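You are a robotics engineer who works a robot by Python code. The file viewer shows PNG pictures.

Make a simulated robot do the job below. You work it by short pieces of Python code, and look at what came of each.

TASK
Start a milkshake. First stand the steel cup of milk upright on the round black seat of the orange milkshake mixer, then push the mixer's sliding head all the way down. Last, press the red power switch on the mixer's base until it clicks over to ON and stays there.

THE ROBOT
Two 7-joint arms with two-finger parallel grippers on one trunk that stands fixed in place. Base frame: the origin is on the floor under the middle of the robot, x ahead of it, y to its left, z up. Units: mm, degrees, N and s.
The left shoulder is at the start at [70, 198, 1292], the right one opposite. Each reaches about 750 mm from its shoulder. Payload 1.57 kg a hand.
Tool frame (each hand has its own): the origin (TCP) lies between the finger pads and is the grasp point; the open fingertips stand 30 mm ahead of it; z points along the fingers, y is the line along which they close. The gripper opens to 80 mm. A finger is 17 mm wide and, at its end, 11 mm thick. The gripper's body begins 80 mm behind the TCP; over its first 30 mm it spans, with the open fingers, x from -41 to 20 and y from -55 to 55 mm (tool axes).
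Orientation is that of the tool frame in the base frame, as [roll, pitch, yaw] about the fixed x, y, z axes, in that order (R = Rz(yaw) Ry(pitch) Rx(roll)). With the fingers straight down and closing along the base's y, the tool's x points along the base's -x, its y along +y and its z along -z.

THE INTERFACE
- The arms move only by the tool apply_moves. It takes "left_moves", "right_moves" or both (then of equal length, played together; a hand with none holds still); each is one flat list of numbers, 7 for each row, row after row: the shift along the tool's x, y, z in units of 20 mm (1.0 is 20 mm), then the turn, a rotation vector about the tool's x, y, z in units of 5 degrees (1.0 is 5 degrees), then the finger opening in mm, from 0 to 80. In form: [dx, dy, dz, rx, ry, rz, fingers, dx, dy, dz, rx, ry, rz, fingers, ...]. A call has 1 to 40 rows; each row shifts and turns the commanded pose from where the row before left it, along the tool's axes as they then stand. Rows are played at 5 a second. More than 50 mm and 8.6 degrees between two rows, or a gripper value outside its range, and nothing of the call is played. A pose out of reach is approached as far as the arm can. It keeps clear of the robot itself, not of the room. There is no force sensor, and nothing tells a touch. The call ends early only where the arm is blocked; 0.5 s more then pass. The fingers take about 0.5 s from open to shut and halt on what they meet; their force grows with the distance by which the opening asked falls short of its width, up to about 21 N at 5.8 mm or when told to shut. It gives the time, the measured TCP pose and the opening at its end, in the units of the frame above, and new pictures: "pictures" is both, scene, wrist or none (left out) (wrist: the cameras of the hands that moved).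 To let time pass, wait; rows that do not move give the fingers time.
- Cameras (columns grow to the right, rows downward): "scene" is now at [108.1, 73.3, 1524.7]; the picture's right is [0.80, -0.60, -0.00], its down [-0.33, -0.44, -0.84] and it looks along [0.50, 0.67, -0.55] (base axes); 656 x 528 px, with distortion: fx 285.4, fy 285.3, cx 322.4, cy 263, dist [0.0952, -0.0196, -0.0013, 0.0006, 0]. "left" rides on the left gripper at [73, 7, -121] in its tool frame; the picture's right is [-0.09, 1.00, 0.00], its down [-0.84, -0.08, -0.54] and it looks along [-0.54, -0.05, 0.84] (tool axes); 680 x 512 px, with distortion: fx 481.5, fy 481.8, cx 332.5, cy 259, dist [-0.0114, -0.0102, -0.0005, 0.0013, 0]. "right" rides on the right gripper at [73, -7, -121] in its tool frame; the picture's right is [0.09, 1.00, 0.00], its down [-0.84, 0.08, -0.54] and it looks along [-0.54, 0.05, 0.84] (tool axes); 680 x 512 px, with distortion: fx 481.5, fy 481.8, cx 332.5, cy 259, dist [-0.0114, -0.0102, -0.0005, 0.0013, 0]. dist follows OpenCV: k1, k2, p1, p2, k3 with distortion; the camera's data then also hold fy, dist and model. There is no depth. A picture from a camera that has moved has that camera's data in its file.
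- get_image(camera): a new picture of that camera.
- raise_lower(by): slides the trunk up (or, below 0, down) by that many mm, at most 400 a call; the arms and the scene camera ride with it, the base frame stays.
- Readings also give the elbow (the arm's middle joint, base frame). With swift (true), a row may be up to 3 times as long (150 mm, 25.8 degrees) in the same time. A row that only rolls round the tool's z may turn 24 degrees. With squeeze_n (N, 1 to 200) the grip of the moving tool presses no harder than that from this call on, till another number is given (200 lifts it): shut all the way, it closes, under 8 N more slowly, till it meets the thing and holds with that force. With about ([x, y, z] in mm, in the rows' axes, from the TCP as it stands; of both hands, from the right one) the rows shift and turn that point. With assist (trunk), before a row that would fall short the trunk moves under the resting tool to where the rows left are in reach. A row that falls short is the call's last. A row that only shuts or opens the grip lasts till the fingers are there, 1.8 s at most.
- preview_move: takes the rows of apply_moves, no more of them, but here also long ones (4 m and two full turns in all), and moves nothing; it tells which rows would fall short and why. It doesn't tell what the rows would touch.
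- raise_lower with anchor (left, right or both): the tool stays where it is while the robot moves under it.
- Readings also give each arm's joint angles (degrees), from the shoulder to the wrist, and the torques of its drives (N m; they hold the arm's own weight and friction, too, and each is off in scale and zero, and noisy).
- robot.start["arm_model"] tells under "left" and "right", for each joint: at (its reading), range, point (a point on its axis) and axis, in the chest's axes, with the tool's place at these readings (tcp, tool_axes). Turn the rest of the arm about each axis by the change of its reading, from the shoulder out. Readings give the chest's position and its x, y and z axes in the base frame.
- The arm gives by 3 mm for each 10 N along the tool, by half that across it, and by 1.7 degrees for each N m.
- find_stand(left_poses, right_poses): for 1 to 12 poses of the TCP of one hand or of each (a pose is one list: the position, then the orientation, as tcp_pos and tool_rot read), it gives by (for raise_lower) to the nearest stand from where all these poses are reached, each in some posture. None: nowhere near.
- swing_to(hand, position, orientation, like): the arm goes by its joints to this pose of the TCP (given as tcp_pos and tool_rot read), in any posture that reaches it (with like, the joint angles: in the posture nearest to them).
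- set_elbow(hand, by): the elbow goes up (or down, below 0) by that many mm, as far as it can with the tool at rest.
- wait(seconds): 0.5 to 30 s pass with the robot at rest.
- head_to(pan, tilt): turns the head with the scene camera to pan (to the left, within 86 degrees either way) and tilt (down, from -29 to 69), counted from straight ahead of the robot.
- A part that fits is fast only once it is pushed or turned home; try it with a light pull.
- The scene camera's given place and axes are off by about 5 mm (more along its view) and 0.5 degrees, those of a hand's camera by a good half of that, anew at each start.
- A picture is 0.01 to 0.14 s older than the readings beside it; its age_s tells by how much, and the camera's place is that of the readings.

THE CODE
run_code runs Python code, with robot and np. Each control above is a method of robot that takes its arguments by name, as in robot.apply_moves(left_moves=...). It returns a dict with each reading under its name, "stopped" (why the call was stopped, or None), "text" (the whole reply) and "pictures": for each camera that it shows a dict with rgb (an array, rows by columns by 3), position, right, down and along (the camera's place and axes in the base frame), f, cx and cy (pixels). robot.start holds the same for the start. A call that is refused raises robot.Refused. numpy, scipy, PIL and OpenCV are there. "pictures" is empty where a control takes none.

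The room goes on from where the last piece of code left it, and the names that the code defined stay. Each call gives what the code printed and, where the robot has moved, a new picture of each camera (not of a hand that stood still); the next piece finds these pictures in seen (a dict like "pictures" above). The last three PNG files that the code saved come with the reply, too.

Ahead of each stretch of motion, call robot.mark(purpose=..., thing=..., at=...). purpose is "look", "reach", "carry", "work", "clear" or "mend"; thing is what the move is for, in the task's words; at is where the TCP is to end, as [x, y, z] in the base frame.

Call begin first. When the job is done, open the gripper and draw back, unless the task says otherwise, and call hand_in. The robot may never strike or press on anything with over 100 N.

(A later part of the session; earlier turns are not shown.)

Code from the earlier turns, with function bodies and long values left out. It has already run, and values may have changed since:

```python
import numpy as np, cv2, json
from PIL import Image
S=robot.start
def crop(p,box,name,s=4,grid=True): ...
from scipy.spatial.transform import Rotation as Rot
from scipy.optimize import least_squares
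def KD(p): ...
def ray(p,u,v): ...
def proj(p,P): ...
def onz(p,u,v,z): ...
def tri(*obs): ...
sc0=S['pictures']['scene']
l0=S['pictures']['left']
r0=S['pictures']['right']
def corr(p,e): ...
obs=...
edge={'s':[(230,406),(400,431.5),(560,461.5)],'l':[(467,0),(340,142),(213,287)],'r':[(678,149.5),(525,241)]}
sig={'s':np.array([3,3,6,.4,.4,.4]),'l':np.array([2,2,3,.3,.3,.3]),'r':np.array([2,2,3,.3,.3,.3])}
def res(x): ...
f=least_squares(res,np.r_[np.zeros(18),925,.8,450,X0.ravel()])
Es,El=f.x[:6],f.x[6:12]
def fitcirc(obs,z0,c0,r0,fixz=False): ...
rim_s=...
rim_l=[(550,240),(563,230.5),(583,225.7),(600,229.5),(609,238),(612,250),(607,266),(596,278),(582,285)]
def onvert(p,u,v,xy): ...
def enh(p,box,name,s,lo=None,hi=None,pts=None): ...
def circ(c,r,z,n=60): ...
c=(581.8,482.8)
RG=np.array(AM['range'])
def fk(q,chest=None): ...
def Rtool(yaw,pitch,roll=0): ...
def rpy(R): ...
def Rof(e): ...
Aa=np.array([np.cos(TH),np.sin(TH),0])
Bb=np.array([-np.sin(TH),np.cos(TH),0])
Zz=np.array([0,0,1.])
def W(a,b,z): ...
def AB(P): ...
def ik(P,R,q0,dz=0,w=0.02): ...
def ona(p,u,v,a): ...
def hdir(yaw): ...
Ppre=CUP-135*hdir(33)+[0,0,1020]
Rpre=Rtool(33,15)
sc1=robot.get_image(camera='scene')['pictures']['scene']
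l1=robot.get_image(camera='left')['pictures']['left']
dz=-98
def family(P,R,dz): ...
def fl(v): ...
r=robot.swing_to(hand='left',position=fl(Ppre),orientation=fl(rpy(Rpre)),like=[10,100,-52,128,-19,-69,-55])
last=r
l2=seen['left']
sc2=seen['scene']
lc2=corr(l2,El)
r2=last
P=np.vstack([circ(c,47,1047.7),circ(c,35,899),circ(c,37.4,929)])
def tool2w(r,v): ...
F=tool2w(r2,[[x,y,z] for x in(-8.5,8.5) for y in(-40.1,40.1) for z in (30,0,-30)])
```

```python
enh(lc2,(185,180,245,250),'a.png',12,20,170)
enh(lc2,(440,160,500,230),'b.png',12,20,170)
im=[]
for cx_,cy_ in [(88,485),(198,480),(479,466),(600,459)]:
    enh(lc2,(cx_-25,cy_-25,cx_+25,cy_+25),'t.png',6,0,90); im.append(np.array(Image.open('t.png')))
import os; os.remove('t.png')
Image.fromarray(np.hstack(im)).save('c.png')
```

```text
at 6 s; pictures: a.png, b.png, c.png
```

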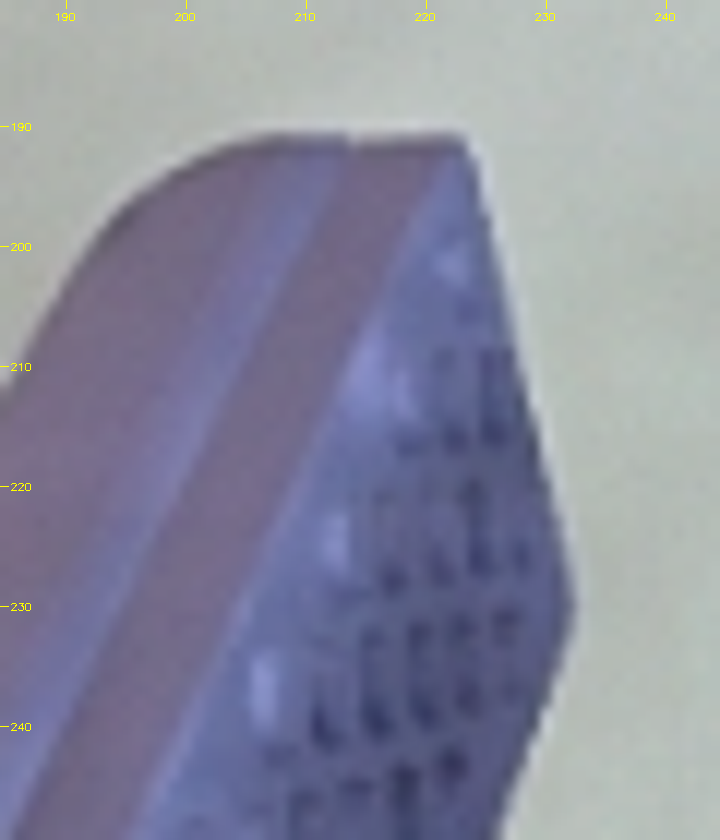

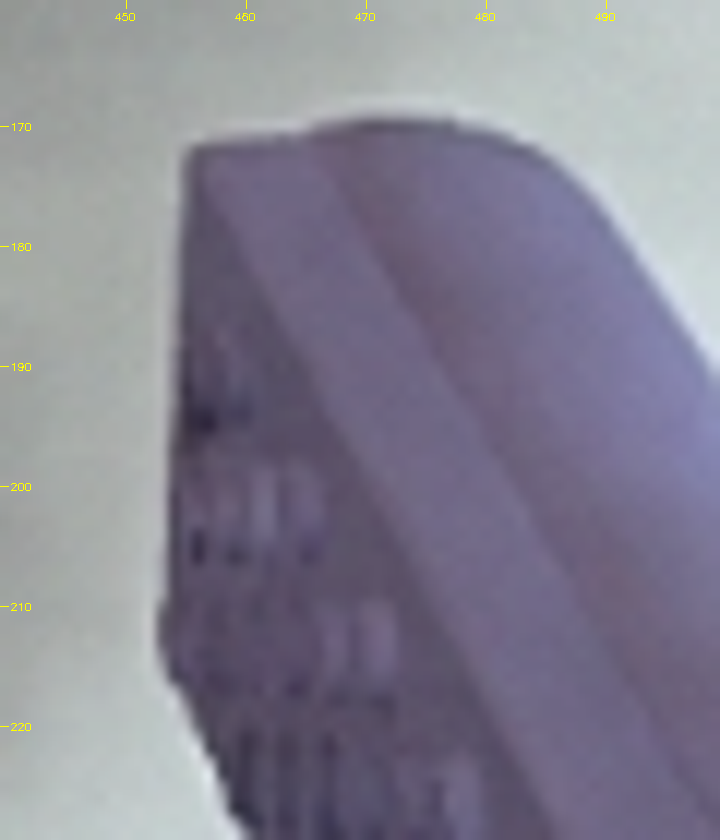

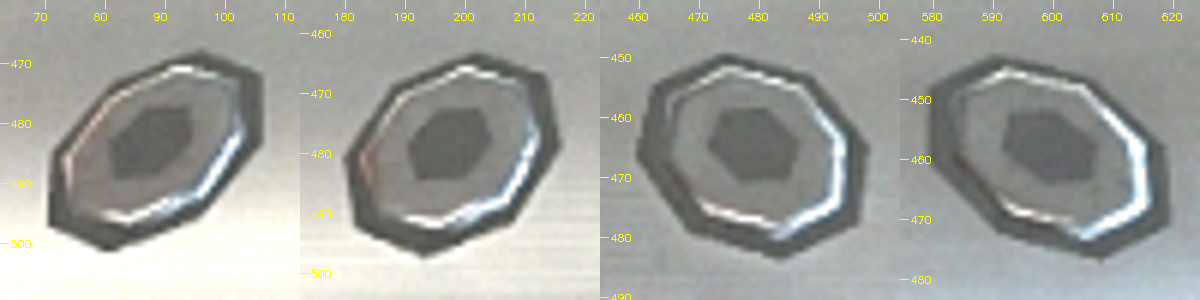

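```python
from scipy.ndimage import map_coordinates, gaussian_filter
def edge_on(p,P0,P1,n=14,w=5):
    g=gaussian_filter(p['rgb'].astype(float),(0.8,0.8,0)); P0,P1=np.array(P0,float),np.array(P1,float)
    t=(P1-P0)/np.linalg.norm(P1-P0); nn=np.array([-t[1],t[0]]); out=[]
    for s in np.linspace(0,1,n):
        o=np.arange(-w,w+.01,.1); prof=0
        for k in range(-3,4):
            xy=P0+(P1-P0)*s+k*t+o[:,None]*nn
            prof=prof+np.stack([map_coordinates(g[...,c],[xy[:,1],xy[:,0]],order=3,prefilter=False) for c in range(3)],1)
        d=np.linalg.norm(np.gradient(prof,axis=0),axis=1); out.append(P0+(P1-P0)*s+o[d.argmax()]*nn)
    return np.array(out)
L2=edge_on(l2,(228,28),(279,175)); R2=edge_on(l2,(432,12),(403.5,222))
rim2=[(222.8,10),(228,19),(243,27),(262,31.5),(292,34.3),(325,33.3),(360,28.3),(388,20.3),(410,11),(425,2)]
bot2=[(303,247),(314,256),(331,263.5),(348,265.5),(366,263.5),(383,257),(396,246)]
rim_l1=[(584,287),(596,279),(610,273.5),(624,271.3),(640,273.3),(651,281),(655.7,295),(652.5,310),(642,322.5),(630,330.5),(621,334.7)]
rim_s1=[(356.7,253),(361,247.3),(370,244.6),(383,246),(391,250),(394.3,255),(388,261.7),(378,264),(366,262),(360,258.5)]
fing=[(-1,1,223.3,190.6),(-1,-1,232.4,230.3),(1,1,454.9,171.6),(1,-1,452.6,213.5)]
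bolts=[(-1,0,87.5,483.3),(-1,1,197.5,478.3),(1,1,479,464.5),(1,0,599.7,457.7)]
def cone_res(p,pts,cx,cy,z0,z1,r0,r1):
    out=[]; zs=np.linspace(z0-20,z1+20,200); rr=r0+(r1-r0)*(zs-z0)/(z1-z0)
    for u,v in pts:
        o,d=ray(p,u,v); P=o+np.outer((zs-o[2])/d[2],d); e=np.hypot(P[:,0]-cx,P[:,1]-cy)-rr; i=e.argmin()
        i=min(max(i,1),198); a,b,c_=e[i-1:i+2]; m=b-(c_-a)**2/(8*(a-2*b+c_)) if a-2*b+c_>1e-9 else b
        out.append(m/np.linalg.norm(P[i]-o)*p['f'])
    return np.array(out)
def circ_res(p,pts,cx,cy,r,z):
    out=[]
    for u,v in pts:
        g=lambda u,v:np.linalg.norm(onz(p,u,v,z)[:2]-[cx,cy])-r
        e=g(u,v); out.append(e/np.hypot((g(u+.3,v)-e)/.3,(g(u,v+.3)-e)/.3))
    return np.array(out)
obs2={k:v for k,v in obs.items()}
obs2['ON']=obs['ON']+[('s1',298,278.4)]
obs2['tab']=[('s',413,302),('s1',418.3,277),('l2',475,91.3)]
obs2['labBR']=obs['labBR']+[('s1',303.5,292.3),('l2',29,311)]
obs2['boxFRb']=obs['boxFRb']+[('l1',648.5,127.5)]
names2=list(obs2); cams2={'s':sc0,'l':l0,'r':r0,'s1':sc1,'l1':l1,'l2':l2}
X0=np.array([tri(*[(cams2[c],u,v) for c,u,v in obs2[n]])[0] for n in names2])
def res2(x,show=False):
    E={c:x[6*i:6*i+6] for i,c in enumerate('slr')}
    pe=dict(zip(cams2,x[35:71].reshape(6,6)))
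    C={c:corr(cams2[c],E[c[0]]+pe[c]) for c in cams2}
    z,th,d=x[18:21]; cx,cy,H,ra,rb=x[21:26]; fw,fz,fy,bx,bz,by0,by1,rbb,_=x[26:35]; X=x[71:].reshape(-1,3)
    r={'prior':np.concatenate([E[c]/sig[c] for c in E]),'pe':(x[35:71].reshape(6,6)/[.6,.6,.6,.1,.1,.1]).ravel()}
    r['pts']=np.concatenate([(proj(C[c],P)[0]-[u,v])/0.8 for n,P in zip(names2,X) for c,u,v in obs2[n]])
    r['edge']=np.array([(onz(C[c],u,v,z)[:2]@[np.cos(th),np.sin(th)]-d)/2.5 for c in edge for u,v in edge[c]])
    I=names2.index
    r['lev']=np.r_[(X[[0,1],2]-X[2,2]),(X[I('screw'),2]-z-3)/2,(X[I('tab'),2]-z-3)/2,(X[I('boxFRb'),2]-z-2)/3,(fw-8.3)/.6,(fz-30)/1,(fy-40.1)/.4,(bx-20)/2,(ra-rbb-1)/1.5,_]
    cl=corr(l2,E['l'])
    r['fing']=np.concatenate([(proj(cl,tool2w(r2,[sx*fw,sy*fy,fz]))[0]-[u,v])/.5 for sy,sx,u,v in fing])
    r['bolt']=np.concatenate([(proj(cl,tool2w(r2,[bx,sy*(by0,by1)[k],bz]))[0]-[u,v])/.7 for sy,k,u,v in bolts])
    r['rim']=np.concatenate([circ_res(C[c],pts,cx,cy,rb-.5,z+H) for c,pts in(('s',rim_s),('l',rim_l),('s1',rim_s1),('l1',rim_l1),('l2',rim2))])/1.0
    r['side']=cone_res(C['l2'],np.vstack([L2,R2]),cx,cy,z,z+H,ra,rb)/1.0
    r['bot']=circ_res(C['l2'],bot2,cx,cy,rbb,z+1.5)/1.5
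    if show:
        for k in r: print(k,np.round(r[k],1))
    return np.concatenate(list(r.values()))
x0=np.r_[f.x[:21],582,481,149,35,47,8.3,30,40.1,20,-90,33,18,34,0,np.zeros(36),X0.ravel()]
f2=least_squares(res2,x0,max_nfev=25,x_scale='jac'); res2(f2.x,True)
np.set_printoptions(precision=2)
print(f2.x[:18].reshape(3,6),f2.x[18:35]); sd=np.sqrt(np.diag(np.linalg.inv(f2.jac.T@f2.jac))); print(sd[18:35])
for n,P in zip(names2,f2.x[71:].reshape(-1,3)): print(n,AB(P))
```

```text
prior [ 0.2  1.3 -0.7 -0.8  0.  -0.3 -1.1 -0.9 -1.5 -0.9 -0.  -0.5  0.1  0.5
 -0.3 -0.1  0.2  0.7]
pe [ 0.   0.1 -0.  -0.  -0.  -0.1  0.  -0.2  0.1  0.1 -0.1 -0.2  0.   0.1
 -0.1 -0.   0.1  0.2  0.   0.1 -0.  -0.2  0.  -0.   0.3  0.4 -0.2 -0.5
  0.7  0.4  0.1  0.3 -0.1 -0.2 -0.2  0.3]
pts [-0.1 -0.5 -0.3 -1.2 -0.2  0.7  0.3 -0.6 -0.1 -0.4 -0.2 -0.8 -0.4 -0.2
  0.2 -0.1  0.1 -0.1 -1.3  0.9  0.  -1.  -0.1  2.6  0.   0.1 -0.   0.1
 -0.2 -0.1 -0.1 -0.  -0.   0.  -0.3 -0.  -0.1  0.1  0.3  0.4  0.4  0.5
  0.4  0.2 -0.1  0.2  0.7  0.1  0.2 -0.2  0.7  0.1  0.2 -0.2  0.   0.
  0.  -0.  -0.6 -0.1 -0.1  0.2 -0.6  0.8 -0.3  0.4  0.3  0.   0.2  0.
  0.1 -0.1  0.9  0.1  0.2 -0.3  0.1 -0.4 -0.1 -0.2 -0.4 -1.  -0.2 -0.1
  0.3  0.2]
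edge [-0.2  0.6  0.8 -0.1 -0.4  0.1 -0.  -0.8]
lev [ 0.2 -0.1 -0.1 -0.1  0.2 -0.5 -0.4 -0.2 -0.1 -0.2 -0. ]
fing [-0.2  0.   0.1  0.3 -0.2 -0.2  0.1 -0.4]
bolt [-0.1 -0.   0.1  0.4  0.1 -0.1 -0.1 -0.3]
rim [-0.5 -0.4 -0.1  0.2  0.2 -0.7 -0.9 -0.2 -0.4 -0.2  0.  -0.2 -0.6  0.3
  0.3 -0.1 -0.5 -0.4  0.3  0.7  0.2 -0.4 -0.5 -0.1 -0.2 -0.3 -0.4 -0.9
 -0.2 -0.1 -0.3 -0.   0.1  0.3  0.4  0.6 -0.1 -0.8  0.4  0.3  0.   0.1
  0.   1.5  1.2  0.3 -0.2 -0.3 -0.2 -0.6 -0.7 -0.2]
side [-0.4 -2.1 -0.1 -0.  -0.1  0.   0.1  0.1  0.1  0.1  0.3  0.4  0.4  0.3
 -0.9  1.8  1.7  0.5 -0.5 -0.3 -0.4 -0.2 -0.4 -0.2 -0.3 -0.1 -0.2 -0.1]
bot [-0.2 -0.9 -0.5 -0.3  0.2  0.7  1. ]
[[ 0.54  3.75 -4.21 -0.32  0.02 -0.11]
 [-2.18 -1.84 -4.46 -0.26 -0.   -0.15]
 [ 0.11  0.93 -0.96 -0.02  0.05  0.21]] [898.8    0.78 458.07 579.49 480.25 150.41  35.4   47.91   8.02  29.55
  40.04  19.85 -87.32  33.07  18.11  34.66  -0.  ]
[2.53 0.   2.01 1.62 1.12 1.86 0.48 0.34 0.11 0.82 0.32 1.58 1.37 1.01
 0.56 1.05 1.  ]
pFL [ 614.62 -379.18  906.89]
pFR [ 616.5  -555.54  906.66]
pBL [ 840.19 -377.91  906.73]
sieve [ 696.15 -471.63 1062.03]
cross [ 484.48 -417.86  697.02]
ON [689.25 124.52 995.54]
labTR [ 687.89  109.87 1010.75]
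labTL [ 691.57  138.36 1005.32]
labBR [695.58 112.08 945.95]
swTR [685.7  115.44 983.63]
swTL [686.57 132.03 981.62]
swBR [660.8  114.38 969.7 ]
swBL [661.42 132.   968.2 ]
boxFRb [701.92  98.46 901.36]
boxFRt [ 698.89   99.9  1010.54]
baseFR [585.72 151.61 925.31]
screw [ 811.49 -362.73  901.67]
tab [ 876.44 -208.    901.6 ]
at 6 s; pictures: none, as the robot has not moved
```

```python
from scipy.spatial.transform import Slerp
from scipy.interpolate import CubicSpline, PchipInterpolator
Es,El=f2.x[:6].copy(),f2.x[6:12].copy(); ZC=f2.x[18]; CUP=np.array([*f2.x[21:23],0.]); CH,CR0,CR1=f2.x[23:26]
cmd=[Ppre.copy(),Rpre.copy()]
def mkrows(path,start=None):
    P,R=cmd if start is None else start; rows=[]
    for Pn,Rn,g in path:
        rows+= [*(R.T@(Pn-P)/20),*(np.degrees(Rot.from_matrix(R.T@Rn).as_rotvec())/5),g]; P,R=Pn,Rn
    return fl(rows)
def ease(n):
    s=np.arange(1,n+1)/n; return 0.5-0.5*np.cos(np.pi*s)
def bez(ctrl,s):
    c=[np.array(x,float) for x in ctrl]
    while len(c)>1: c=[a+(b-a)*s for a,b in zip(c[:-1],c[1:])]
    return c[0]
def curve(ctrl,R1,n,g,R0=None,g0=None):
    R0=cmd[1] if R0 is None else R0; sl=Slerp([0,1],Rot.from_matrix([R0,R1])); g0=g if g0 is None else g0
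    return [(bez(ctrl,s),sl(min(s,1)).as_matrix(),g0+(g-g0)*s) for s in ease(n)]
def show(r):
    R=Rof(r['left_tool_rot'])
    print('t',r['time'],'stopped',r['stopped'],'tcp',r['left_tcp_pos'],'AB',AB(r['left_tcp_pos']),'err',np.array(r['left_tcp_pos'])-cmd[0],'roterr',np.degrees(Rot.from_matrix(cmd[1].T@R).as_rotvec()),'grip',r['left_gripper_width'])
    print('  q',r['left_joint angles'],'tau',r['left_joint torques'],'elbow',AB(r['left_elbow']),'chest',r['chest position'])
def go(path,**kw):
    global last
    r=robot.apply_moves(left_moves=mkrows(path),**kw); cmd[0],cmd[1]=path[-1][0].copy(),path[-1][1].copy(); last=r; show(r)
    if r['stopped']: print(r['text'])
    return r
def pv(path,start=None): print(robot.preview_move(left_moves=mkrows(path,start))['text'])
YG=33; RG_=Rtool(YG,20); dG=hdir(YG)
# contact line of the pads: 8 mm ahead of the TCP, 27 mm above the counter
Pg=CUP+[0,0,ZC+27]-8*RG_[:,2]
P1=Pg-46*dG
path=curve([cmd[0],cmd[0]+15*dG-[0,0,45],P1-35*dG+[0,0,4],P1],RG_,9,80)
print(Pg,P1); pv(path)
robot.mark(purpose="reach",thing="steel cup of milk",at=fl(Pg))
r3=go(path)
```

```text
[573.18 476.16 928.53] [534.61 451.1  928.53]
every row is in reach
t 8.4 stopped None tcp [534.1, 452.9, 926.9] AB [698.39 -51.32 926.9 ] err [-0.51  1.8  -1.63] roterr [-0.19 -0.    0.07] grip 80.2
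  q [14.3, 72.6, -50.4, 97.7, -22.6, -52.6, -65.9] tau [6.49, 7.75, 5.88, 1.49, -0.72, -0.18, 0.06] elbow [ 384.53  228.22 1105.1 ] chest [3.1, 1.1, 1195.4]
at 8 s; pictures: scene, left
```

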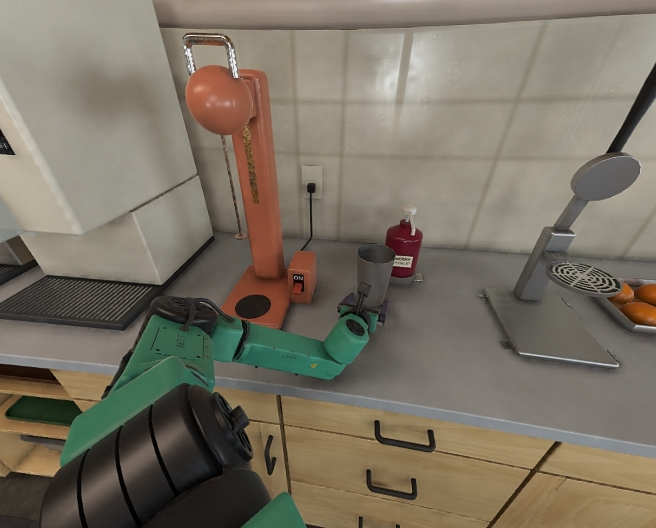

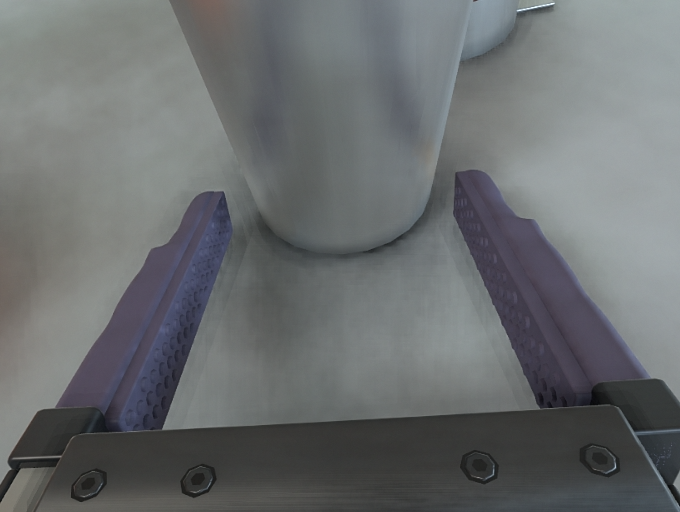

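```python
l3=seen['left']; lc3=corr(l3,El)
L3=edge_on(l3,(172,8),(240,166)); R3=edge_on(l3,(470,8),(434,180))
print(L3.T,R3.T)
def fitcup(p,pts,z0=ZC,x0=None):
    g=least_squares(lambda x:cone_res(p,pts,x[0],x[1],z0,z0+CH,CR0,CR1),CUP[:2] if x0 is None else x0,loss='soft_l1',f_scale=.5); return g.x,g.fun
cxy,e=fitcup(lc3,np.vstack([L3,R3])); print(cxy,e)
R=Rof(r3['left_tool_rot']); print('axis in tool',R.T@(np.r_[cxy,ZC+27]-r3['left_tcp_pos']))
P=np.vstack([circ(cxy,34.7,ZC+1.5),circ(cxy,CR0+3,ZC+36)])
enh(lc3,(160,0,500,290),'a.png',3,60,170,proj(lc3,P))
```

```text
[[172.18 177.32 182.55 187.69 192.92 198.15 203.38 208.52 213.75 218.89
  224.03 229.26 234.59 244.59]
 [  7.92  20.11  32.27  44.46  56.62  68.77  80.92  93.12 105.27 117.46
  129.66 141.81 153.93 164.02]] [[467.55 464.69 465.15 462.28 459.31 456.25 453.38 450.42 447.55 444.59
  441.62 438.76 435.69 432.83]
 [  7.49  20.7   34.6   47.82  61.01  74.17  87.38 100.57 113.78 126.97
  140.16 153.37 166.54 179.75]]
[580.25 480.36] [-0.33 -0.23 -0.21 -0.1  -0.08 -0.05 -0.02  0.11  0.15  0.29  0.42  0.48
  0.43 -4.53 -3.18 -3.16 -0.12 -0.02 -0.01 -0.08  0.03  0.04  0.16  0.18
  0.2   0.33  0.26  0.38]
axis in tool [17.32  1.92 50.81]
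at 8 s; pictures: a.png
```

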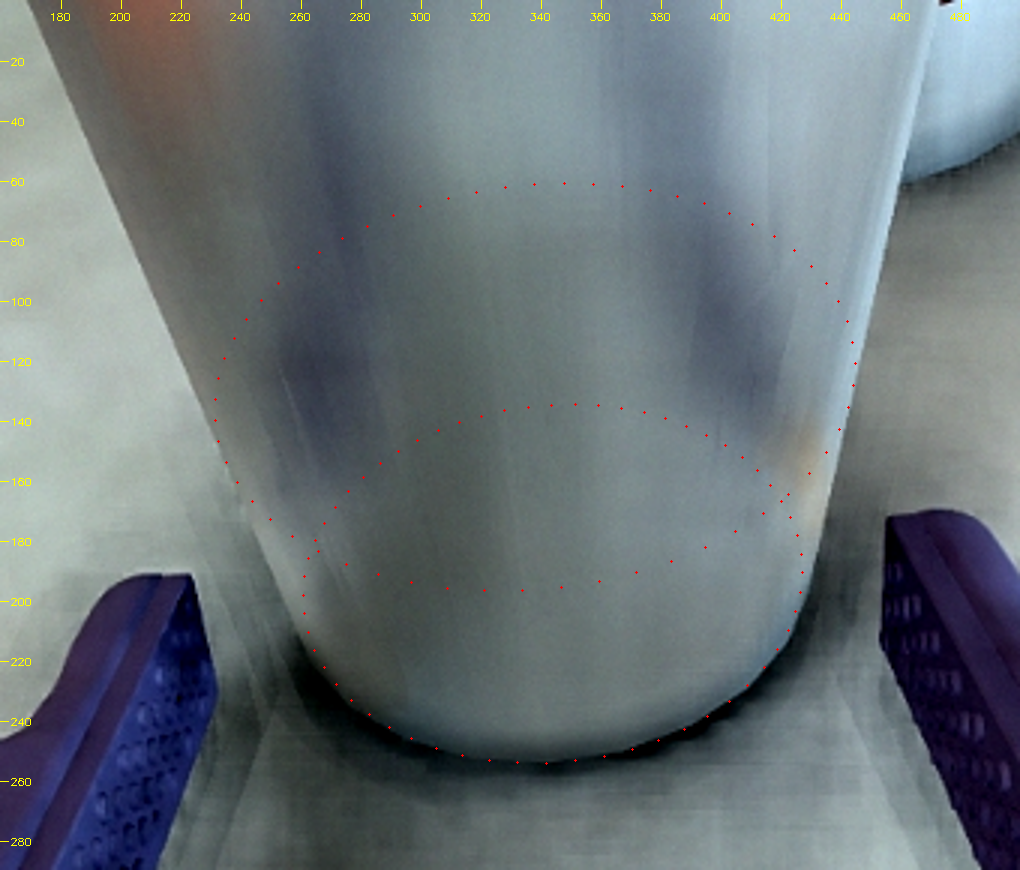

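```python
CUP=np.array([*cxy,0.])
Pg=CUP+[0,0,ZC+28]-8*RG_[:,2]+0.9*RG_[:,1]
path=curve([cmd[0],cmd[0]+10*dG+1.2*RG_[:,1],Pg-10*dG,Pg],RG_,5,80)
robot.mark(purpose="reach",thing="steel cup of milk",at=fl(Pg))
r4=go(path,pictures='wrist')
l4=r4['pictures']['left']; lc4=corr(l4,El)
def sil(p,cxy,z0,hs):
    o=np.array(p['position']); out=[[],[]]
    for h in hs:
        r=CR0+(CR1-CR0)*h/CH; k=(CR1-CR0)/CH; v=o[:2]-cxy[:2]; D=np.linalg.norm(v); ro=CR0+k*(o[2]-z0); a=np.arctan2(v[1],v[0]); da=np.arccos(ro/D)
        for i,s in enumerate((-1,1)): out[i].append(proj(p,[cxy[0]+r*np.cos(a+s*da),cxy[1]+r*np.sin(a+s*da),z0+h])[0])
    return np.array(out)
s_=sil(lc4,CUP,ZC,[40,85]); print(s_)
pts=np.vstack([edge_on(l4,*s_[0],n=10,w=8),edge_on(l4,*s_[1],n=10,w=8)])
cxy4,e=fitcup(lc4,pts); print(cxy4,e)
R=Rof(r4['left_tool_rot']); print('axis in tool',R.T@(np.r_[cxy4,ZC+27]-r4['left_tcp_pos']))
```

```text
t 9.6 stopped None tcp [573.7, 476.6, 930.5] AB [743.25 -62.18 930.5 ] err [-0.73  1.09  0.97] roterr [-0.09 -0.1   0.07] grip 80.2
  q [22.0, 65.2, -50.2, 85.1, -20.4, -45.1, -72.6] tau [7.11, 7.75, 5.93, 2.09, -0.65, -0.14, 0.06] elbow [ 386.37  203.84 1081.3 ] chest [3.2, 1.1, 1195.4]
[[[219.09 277.33]
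  [139.98 157.25]]

 [[465.48 247.54]
  [515.27 109.81]]]
[580.82 480.88] [ 3.46  0.42  0.26  0.1   0.05 -0.1  -0.14 -0.27 -0.3  -0.32  5.6   0.31
  0.18  0.15 -0.07 -0.09 -0.21 -0.13 -0.23 -0.24]
axis in tool [-1.57  0.28  9.41]
at 10 s; pictures: scene, left
```

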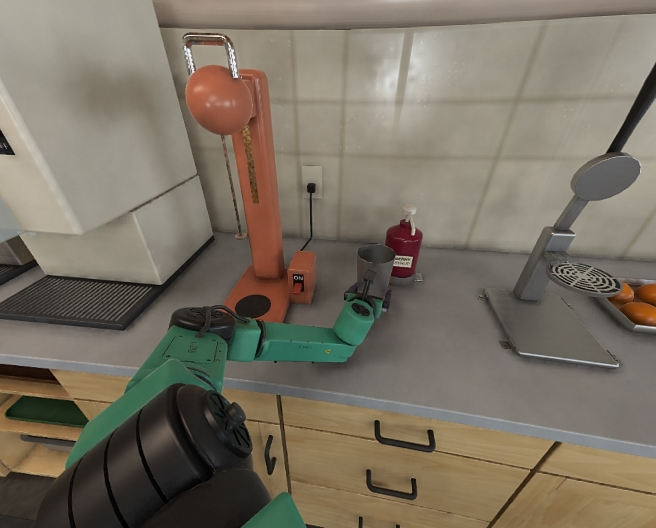

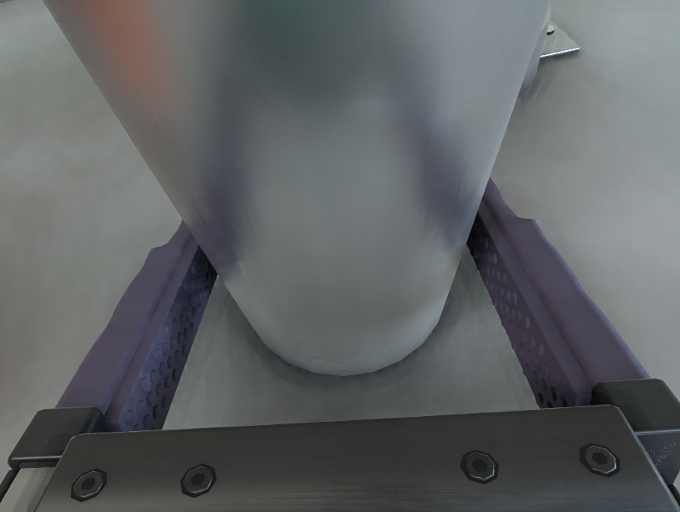

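```python
robot.mark(purpose="reach",thing="steel cup of milk",at=fl(cmd[0]))
r5=go([(cmd[0],cmd[1],60),(cmd[0],cmd[1],60)],pictures='wrist'); l5=r5['pictures']['left']
if 70<r5['left_gripper_width']<79:
    Pl=cmd[0]+[0,0,50]-12*dG
    robot.mark(purpose="carry",thing="steel cup of milk",at=fl(Pl))
    r6=go(curve([cmd[0],cmd[0]+[0,0,35],Pl],cmd[1],7,60))
```

```text
t 10.4 stopped None tcp [573.2, 476.4, 930.0] AB [742.75 -61.97 930.  ] err [-1.23  0.89  0.47] roterr [-0.18 -0.1   0.1 ] grip 77.0
  q [21.9, 65.2, -50.2, 85.1, -20.4, -45.1, -72.6] tau [7.25, 7.32, 5.56, 1.74, -0.55, -0.14, 0.04] elbow [ 386.37  203.84 1081.3 ] chest [3.2, 1.0, 1195.4]
t 12.7 stopped None tcp [563.7, 469.2, 979.6] AB [730.93 -60.45 979.6 ] err [-0.67  0.22  0.07] roterr [ 0.01 -0.1   0.03] grip 77.0
  q [21.9, 73.7, -48.4, 97.9, -11.8, -50.6, -77.1] tau [8.66, 9.08, 8.02, 1.91, -1.33, -0.28, -0.02] elbow [ 388.23  225.29 1114.1 ] chest [4.5, 1.3, 1194.2]
at 13 s; pictures: scene, left
```

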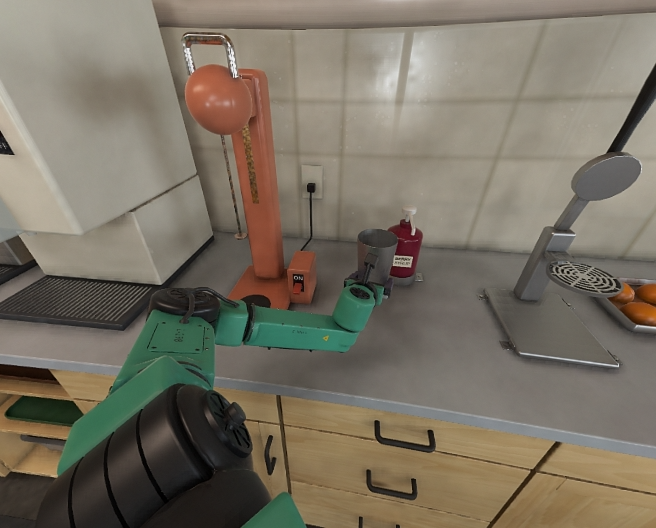

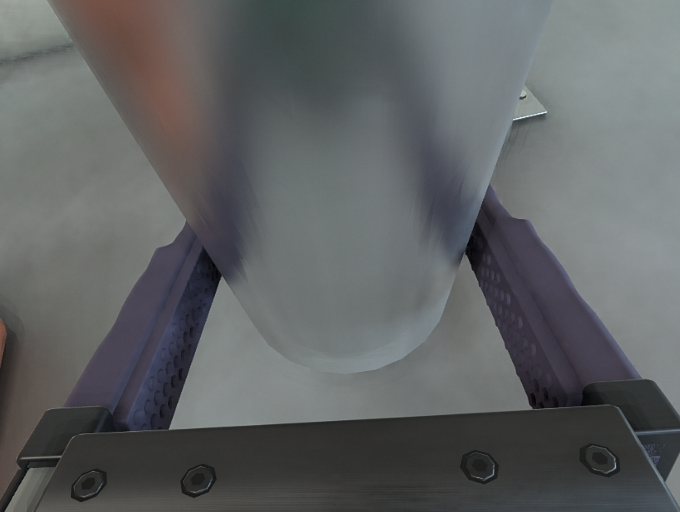

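```python
sc=corr(sc0,Es); s1=corr(sc1,Es); lc=corr(l0,El); s6=corr(seen['scene'],Es); s3=corr(sc2,Es); l6=seen['left']
def blob(p,box,thr):
    s=8; a=cv2.resize(p['rgb'][box[1]:box[3],box[0]:box[2],0],None,fx=s,fy=s,interpolation=cv2.INTER_CUBIC)
    cs,_=cv2.findContours((a<thr).astype(np.uint8),cv2.RETR_EXTERNAL,cv2.CHAIN_APPROX_NONE)
    ctr=np.array([(box[2]-box[0])*s/2,(box[3]-box[1])*s/2]); c=[k for k in cs if cv2.pointPolygonTest(k,tuple(ctr),False)>0][0][:,0]
    return ((c+.5)/s-.5+box[:2])[::len(c)//16]
sa=blob(sc0,(236,317,279,349),88); sb=blob(sc1,(230,290,275,322),88)
g=least_squares(lambda x:np.r_[circ_res(sc,sa,*x),circ_res(s1,sb,*x),circ_res(lc,[(652,5),(654,16),(663,27),(677,31.5)],*x)],[297,620,45,930]); print(g.x,AB([*g.x[:2],g.x[3]]),g.fun.round(1))
SEAT=np.array([*g.x[:2],g.x[3]])
for p,uv in((sc,(247,272.7)),(s1,(240.3,236.2))): print('disc',AB(onvert(p,*uv,SEAT[:2])))
for p,uv in((sc,(246.5,277)),(s1,(240,240.3))): print('disc low',AB(onvert(p,*uv,SEAT[:2])))
# cup in the hand
Rn=Rof(r6['left_tool_rot']); off=Rof(r5['left_tool_rot']).T@(np.r_[cxy4,ZC]-r5['left_tcp_pos']); print('cup foot in tool',off)
foot=np.array(r6['left_tcp_pos'])+Rn@off
enh(s6,(340,215,410,295),'a.png',10,40,150,proj(s6,circ(foot,CR1,foot[2]+CH)))
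YS=52
f0=cmd[0]+cmd[1]@off; a0=AB(f0); sA=AB(SEAT)
ctrl=[a0,[a0[0]-110,a0[1]+22,a0[2]],[560,70,a0[2]],[548,218,a0[2]],[sA[0],sA[1],a0[2]-3]]
tmp=curve([W(*k) for k in ctrl],Rtool(YS,20),22,60)
carry=[(P-R@off,R,g_) for P,R,g_ in tmp]
for P,R,_ in tmp:
    k=AB(P); print(k,'to lever',round(np.hypot(k[0]-660,max(abs(k[1]-123)-9,0))-37,0),'to box',round(np.hypot(max(690-k[0],0),max(abs(k[1]-125)-27,0))-41,0))
pv(carry)
```

```text
[294.   616.29  45.04 930.2 ] [641.65 233.5  930.2 ] [ 0.2  0.2  0.3  0.1  0.  -0.3 -0.3  0.1 -0.1 -0.  -0.1 -0.2 -0.6 -0.3
 -0.1  0.  -0.   0.3  0.   0.1 -0.1  0.  -0.3 -0.1  0.3  0.1  0.1  0.
  0.  -0.4 -0.6 -0.3 -0.1  0.1  0.1  0.4  0.2  0.2]
disc [ 641.59  233.63 1132.86]
disc [ 641.39  234.03 1132.16]
disc low [ 640.32  236.15 1120.98]
disc low [ 640.42  235.96 1122.44]
cup foot in tool [-26.27   0.38  19.01]
[737.64 -62.75 948.34] to lever 156.0 to box 120.0
[731.06 -61.22 948.34] to lever 152.0 to box 118.0
[720.49 -58.17 948.34] to lever 145.0 to box 115.0
[706.5  -52.97 948.34] to lever 136.0 to box 110.0
[689.87 -44.89 948.34] to lever 125.0 to box 102.0
[671.5  -33.27 948.34] to lever 111.0 to box 92.0
[652.46 -17.63 948.34] to lever 95.0 to box 81.0
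[633.83   2.15 948.32] to lever 78.0 to box 70.0
[616.69  25.77 948.29] to lever 61.0 to box 62.0
[602.07  52.47 948.24] to lever 48.0 to box 58.0
[590.81  81.09 948.16] to lever 40.0 to box 60.0
[583.53 110.16 948.02] to lever 40.0 to box 65.0
[580.53 138.12 947.84] to lever 43.0 to box 68.0
[581.76 163.51 947.59] to lever 47.0 to box 68.0
[586.82 185.2  947.29] to lever 53.0 to box 67.0
[594.93 202.5  946.94] to lever 59.0 to box 67.0
[605.02 215.28 946.56] to lever 63.0 to box 65.0
[615.82 223.91 946.19] to lever 65.0 to box 62.0
[626.   229.14 945.85] to lever 66.0 to box 59.0
[634.32 231.93 945.58] to lever 66.0 to box 56.0
[639.76 233.17 945.4 ] to lever 66.0 to box 54.0
[641.65 233.5  945.34] to lever 66.0 to box 54.0
every row is in reach
at 13 s; pictures: scene, a.png
```

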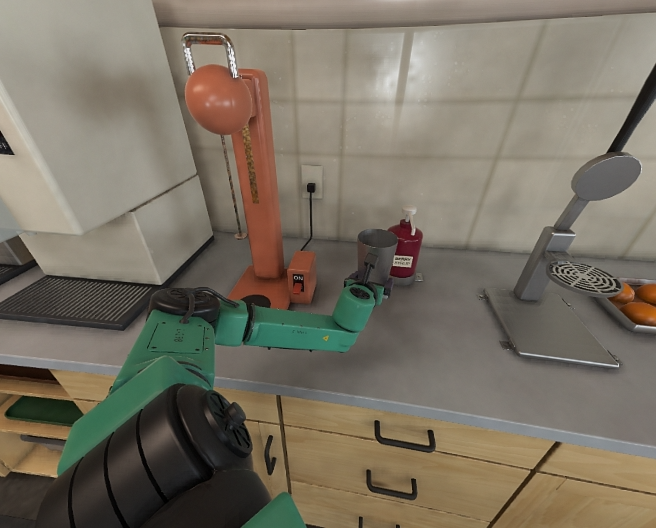

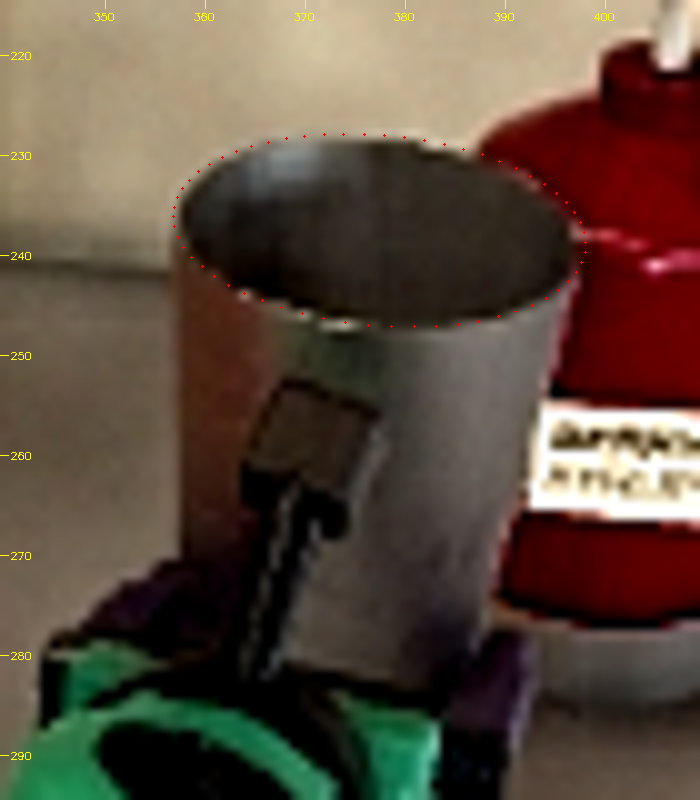

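```python
robot.mark(purpose="carry",thing="steel cup of milk",at=fl(SEAT-Rtool(YS,20)@off))
r7=go(carry)
```

```text
t 17.5 stopped None tcp [288.7, 609.5, 977.3] AB [633.12 232.37 977.3 ] err [ 0.47 -0.02  0.77] roterr [-0.22 -0.3  -0.1 ] grip 77.0
  q [7.2, 125.6, -84.4, 116.8, -33.7, -55.4, -4.7] tau [2.17, 11.36, 3.01, -2.88, 0.16, -1.45, -0.03] elbow [ 330.7   254.48 1313.5 ] chest [2.0, 1.5, 1193.7]
at 17 s; pictures: scene, left
```

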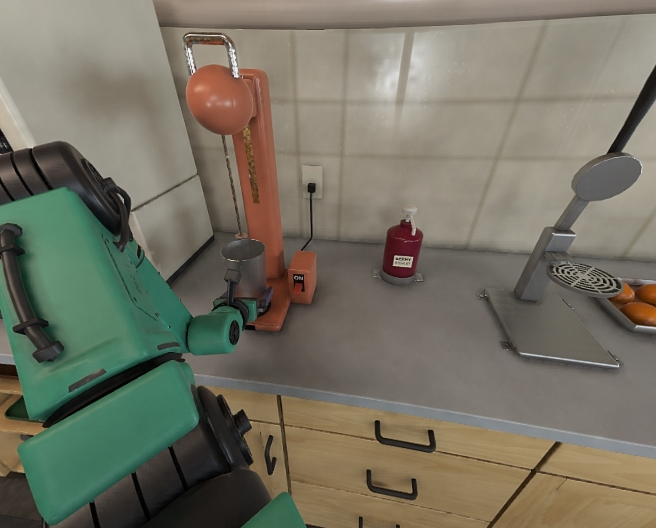

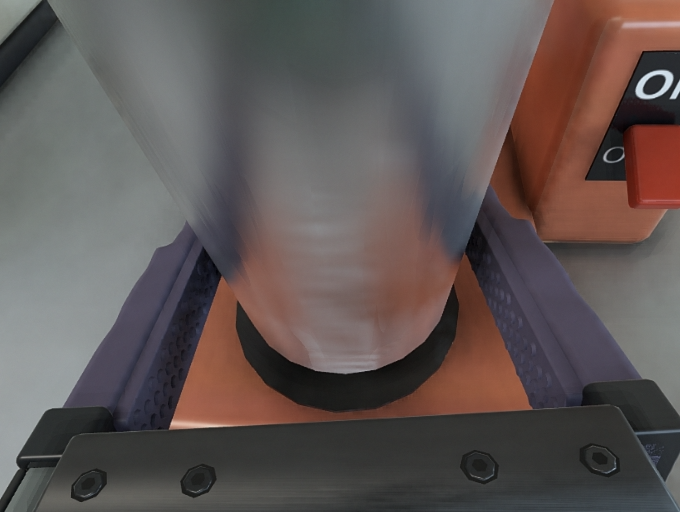

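```python
l7=seen['left']; lc7=corr(l7,El); s7=corr(seen['scene'],Es)
red=gaussian_filter(l7['rgb'][...,0].astype(float),.7); pts=[]
for ang in np.radians(np.linspace(-5,185,26)):
    t=np.arange(80,135,.2); xy=np.array([347,318])+np.outer(t,[np.cos(ang),np.sin(ang)*.85]); v=map_coordinates(red,[xy[:,1],xy[:,0]],order=1)
    i=np.argmax(np.gradient(v)); 
    if v[max(i-15,0)]<60: pts.append(xy[i])
pts=np.array(pts); print(len(pts))
g=least_squares(lambda x:np.r_[circ_res(lc7,pts,x[0],x[1],x[2],x[3])/1.,circ_res(sc,sa,x[0]+x[4],x[1]+x[5],x[2],x[3]+x[6])*2,circ_res(s1,sb,x[0]+x[4],x[1]+x[5],x[2],x[3]+x[6])*2,x[4:]/2],[294,616,45,930,0,0,0],loss='soft_l1'); print(g.x,g.fun[:len(pts)])
for z in (926,930,934):
    h=least_squares(lambda x:circ_res(lc7,pts,x[0],x[1],x[2],z),[294,616,45],loss='soft_l1'); print(z,h.x,h.cost)
Rn=Rof(r7['left_tool_rot']); foot=np.array(r7['left_tcp_pos'])+Rn@off; print('foot',foot)
enh(lc7,(215,250,480,430),'a.png',4,10,220,np.vstack([proj(lc7,circ(g.x[:2],g.x[2],g.x[3])),proj(lc7,circ(foot,34.7,foot[2]+1.5))]))
enh(s7,(205,215,285,315),'b.png',9,30,190,proj(s7,circ(foot,CR1,foot[2]+CH)))
crop(l7,(520,0,680,260),'c.png',4)
```

```text
26
[295.49 622.07  45.21 923.76   0.09   0.11   0.88] [ 0.87 -0.63  0.35 -0.57 -0.84  0.63 -0.88 -0.12  0.31 -0.28  0.45  0.42
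 -0.16  1.48  0.07 -0.44  0.85 -0.58 -0.34 -0.01 -0.93  0.49 -0.37  0.13
  0.2   0.  ]
926 [294.67 620.92  44.57] 3.7867894994276403
930 [293.26 618.91  43.5 ] 3.7867894994283366
934 [291.84 616.9   42.43] 3.786789499427808
foot [294.46 616.06 946.07]
at 17 s; pictures: a.png, b.png, c.png
```

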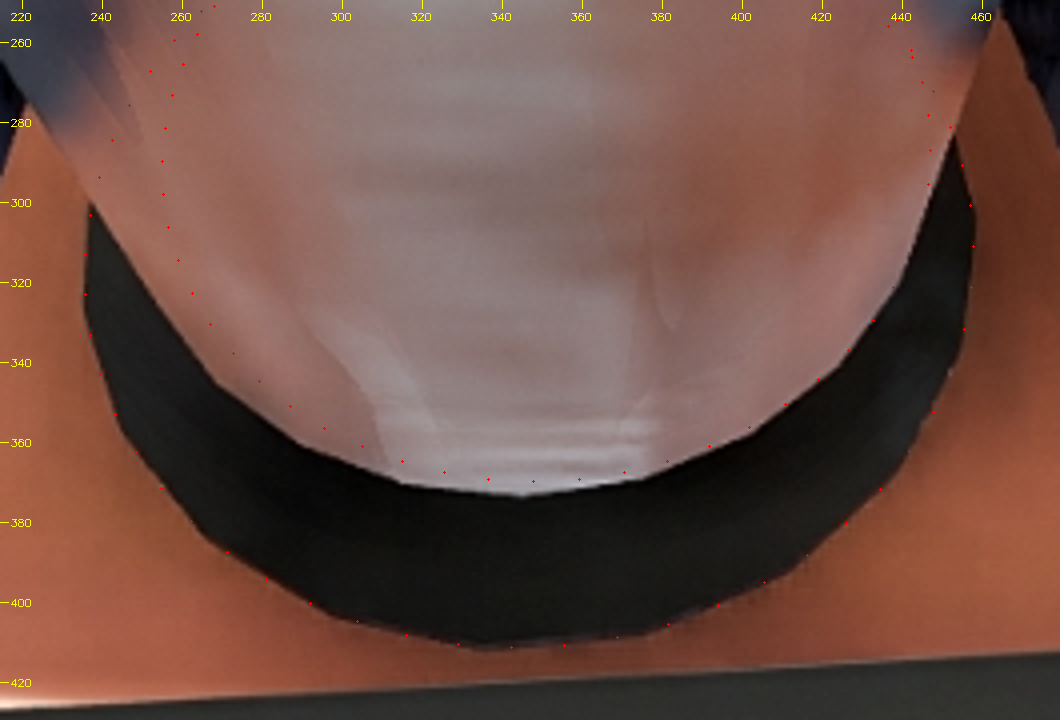

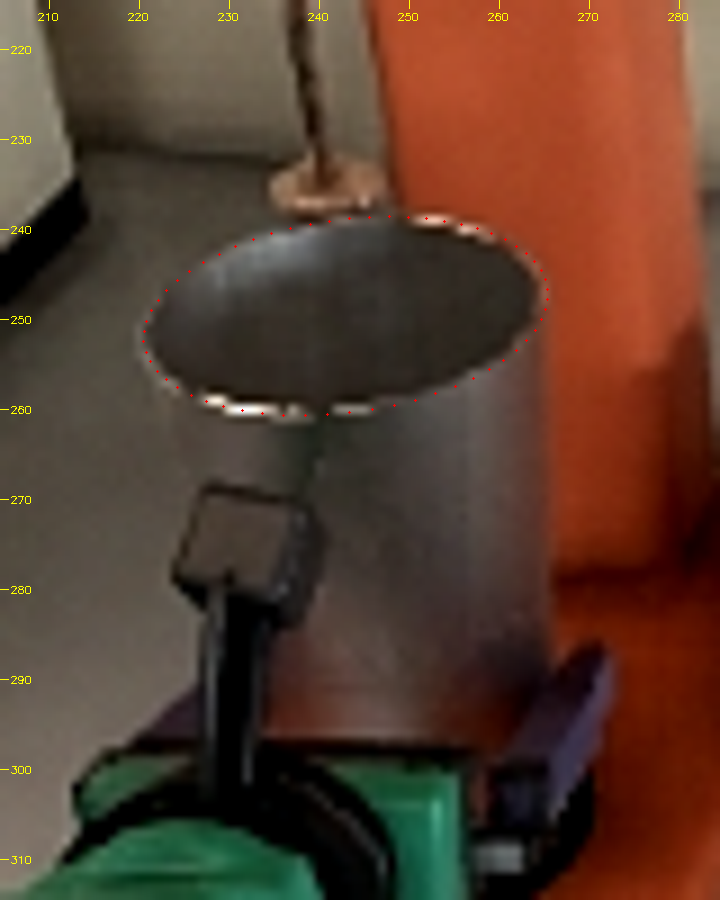

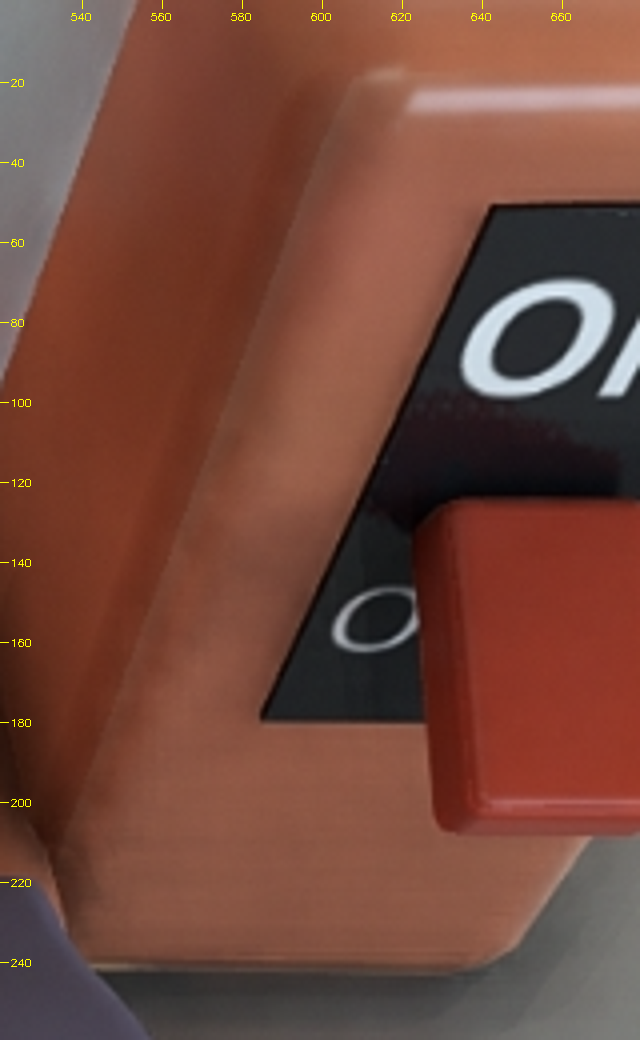

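```python
obs3={'labTL':[('s',294.7,303.6),('l',677.5,97.5),('s1',292.7,274.5),('l7',642.5,50.5)],
      'labTR':[('s',304.5,304),('l',656,115.5),('s1',303.6,274.8)],
      'labBL':[('l7',584.5,179.5)],
      'labBR':[('s',304.7,319.2),('l',632,102.7),('s1',303.5,292.3),('l2',29,311)],
      'swTL':[('s',296.2,311.5),('l',658.5,93.7),('l7',632,124)],
      'swBL':[('s',295.3,321.3),('l',641.5,76.5),('l7',634,203)]}
C={'s':sc,'l':lc,'s1':s1,'l2':corr(l2,El),'l7':lc7}
for n,o in obs3.items():
    if len(o)>1: X,e=tri(*[(C[c],u,v) for c,u,v in o]); print(n,AB(X),e)
for a in (690,695,700): print(a,ona(lc7,642.5,50.5,a),ona(lc7,584.5,179.5,a),ona(lc7,600,243,a),ona(lc7,650,22,a+2))
print('box foot',AB(onz(lc7,560,243,ZC)),AB(onz(lc7,635,243,ZC)),AB(onz(C['l2'],5,368,ZC)),AB(onz(C['l2'],88,351,ZC)))
# cup pose with tilt
def cupfit(p,r,botpts,hs=(50,85)):
    Rr=Rof(r['left_tool_rot']); f0=np.array(r['left_tcp_pos'])+Rr@off
    s_=sil(p,f0,f0[2],hs); pts=np.vstack([edge_on(p,*s_[0],n=10,w=9),edge_on(p,*s_[1],n=10,w=9)])
    def rs(x):
        T=Rot.from_rotvec([*np.radians(x[2:4]),0]).as_matrix(); q=dict(p)
        piv=np.array([x[0],x[1],f0[2]])
        q['position']=T.T@(p['position']-piv)+piv
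        for k in('right','down','along'): q[k]=T.T@p[k]
        return np.r_[cone_res(q,pts,x[0],x[1],f0[2],f0[2]+CH,CR0,CR1),circ_res(q,botpts,x[0],x[1],35.2,f0[2]+1)]
    g=least_squares(rs,[*f0[:2],0,0],loss='soft_l1',f_scale=.5,diff_step=None); print('foot',g.x[:2],'vs',f0,'tilt',g.x[2:],g.fun.round(1)); return g.x
x7=cupfit(lc7,r7,[(269,346),(289,361),(315,370),(345,373.3),(376,369),(402,358),(424,341),(439,320)])
x4=cupfit(lc4,r4,[(268,347),(288,362),(314,372),(344,375.3),(375,371),(402,360),(424,343),(439,322)])
```

```text
labTL [ 696.42  139.61 1001.17] [0.6, 1.2, 0.3, 1.5]
labTR [ 690.46  110.08 1008.06] [0.5, 0.4, 0.7]
labBR [695.9  112.56 946.19] [0.7, 0.8, 0.7, 0.6]
swTL [692.07 134.47 976.19] [0.7, 1.6, 1.0]
swBL [668.36 133.82 961.23] [1.5, 1.9, 0.9]
690 [ 690.    144.12 1006.39] [690.   143.83 952.18] [690.   124.52 912.77] [ 692.    144.6  1014.24]
695 [ 695.    141.58 1003.41] [695.   141.28 947.34] [695.   121.3  906.58] [ 697.    142.11 1011.58]
700 [ 700.    139.04 1000.44] [700.   138.73 942.5 ] [700.   118.09 900.38] [ 702.    139.62 1008.91]
box foot [700.67 136.1  898.8 ] [701.81 100.94 898.8 ] [700.85 152.88 898.8 ] [699.3  104.83 898.8 ]
foot [292.79 616.32] vs [294.46 616.06 946.07] tilt [-0.46 -0.05] [  0.5   0.    0.3  -0.  -11.6   0.2   0.2   0.1  -0.1  -0.3   0.2   0.1
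   0.2   0.1   0.   -0.   -0.1  -0.   -0.1  -0.1   1.5   0.8  -0.8  -1.1
  -0.7  -0.3   0.4   1.2]
foot [580.43 480.18] vs [581.31 481.09 899.3 ] tilt [-0.52  0.29] [ 0.3  0.2  0.   0.9  0.   0.  -0.  -0.1 -0.1 -0.3 -0.3 -0.3 -0.1 -0.1
 -0.  -0.1  0.   0.1  0.2  0.3  0.5 -0.  -0.6 -0.8 -0.5  0.2  0.9  1.4]
at 17 s; pictures: none, as the robot has not moved
```

```python
SEAT=np.array([294.7,620.8,926.])
d=SEAT-np.array([*x7[:2],946.07])+[0,0,-1.0]
Pp=cmd[0]+d
robot.mark(purpose="carry",thing="steel cup of milk",at=fl(Pp))
r8=go(curve([cmd[0],cmd[0]+[d[0],d[1],-5],Pp+[0,0,6],Pp],cmd[1],6,60))
```

```text
t 18.8 stopped None tcp [290.1, 615.1, 955.9] AB [638.04 235.39 955.9 ] err [-0.04  1.1   0.44] roterr [-0.29 -0.2   0.03] grip 77.0
  q [6.5, 120.6, -84.2, 113.0, -33.7, -56.8, -5.3] tau [1.67, 11.12, 2.59, -2.16, 0.07, -1.23, 0.05] elbow [ 345.2   262.11 1295.4 ] chest [2.0, 1.5, 1193.7]
at 19 s; pictures: scene, left
```

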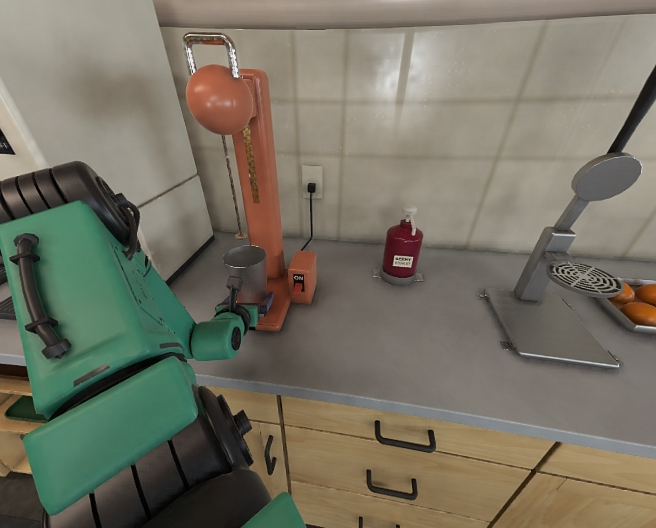

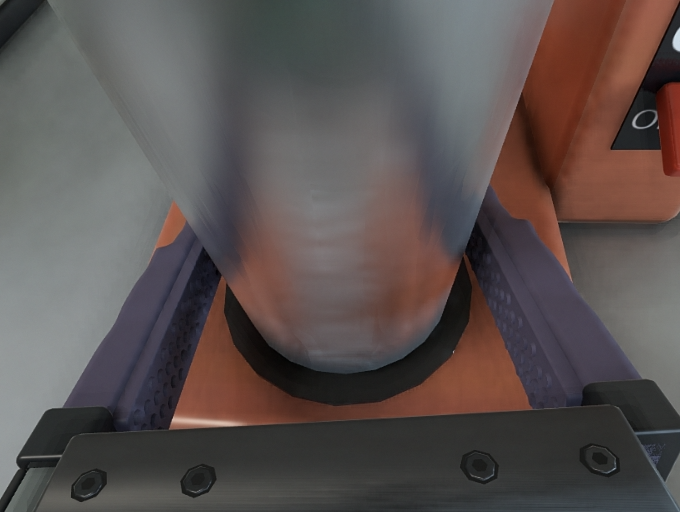

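```python
l8=seen['left']; lc8=corr(l8,El)
def seatpts(p,c0,rng=(90,145),k=.85,angs=(-5,185)):
    red=gaussian_filter(p['rgb'][...,0].astype(float),.7); pts=[]
    for ang in np.radians(np.linspace(*angs,60)):
        t=np.arange(*rng,.2); xy=np.array(c0)+np.outer(t,[np.cos(ang),np.sin(ang)*k]); v=map_coordinates(red,[xy[:,1],xy[:,0]],order=1)
        i=np.argmax(np.gradient(v))
        if v[max(i-15,0)]<60: pts.append(xy[i])
    return np.array(pts)
p7=seatpts(l7,(347,318),(80,135)); p8=seatpts(l8,(347,300))
for z in (918,921,924,927):
    a=least_squares(lambda x:circ_res(lc7,p7,*x,z),[294,620,45],loss='soft_l1').x; b=least_squares(lambda x:circ_res(lc8,p8,*x,z),[294,620,45],loss='soft_l1').x; print(z,a,b)
print('foot',np.array(r8['left_tcp_pos'])+Rof(r8['left_tool_rot'])@off)
x8=cupfit(lc8,r8,[(269,346),(289,361),(315,370),(345,373.3),(376,369),(402,358),(424,341),(439,320)])
a=l7['rgb'][300:400,240:460].astype(float); b=l8['rgb'][300:400,240:460].astype(float)
Image.fromarray(np.vstack([a,b]).astype(np.uint8)).resize((1100,1000),Image.BICUBIC).save('a.png')
print(tri((lc7,584.5,179.5),(lc8,610.5,149.5))[0]@np.array([Aa,Bb,Zz]).T)
```

```text
918 [297.44 624.94  46.68] [297.8  624.25  46.52]
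921 [296.38 623.43  45.88] [296.64 622.61  45.61]
924 [295.32 621.92  45.08] [295.48 620.98  44.7 ]
927 [294.26 620.42  44.27] [294.32 619.34  43.79]
foot [295.86 621.73 924.68]
foot [295.46 620.6 ] vs [295.86 621.73 924.68] tilt [-0.15  0.02] [ 0.2  0.1  0.1  0.  -0.   2.  -0.1 -0.1 -0.1 -0.3  0.2  0.1  0.2  0.2
  0.1  0.  -0.  -0.1 -0.1 -0.1  1.4  0.7 -0.9 -1.2 -0.8 -0.4  0.4  1.2]
[704.72 135.77 937.55]
at 19 s; pictures: a.png
```

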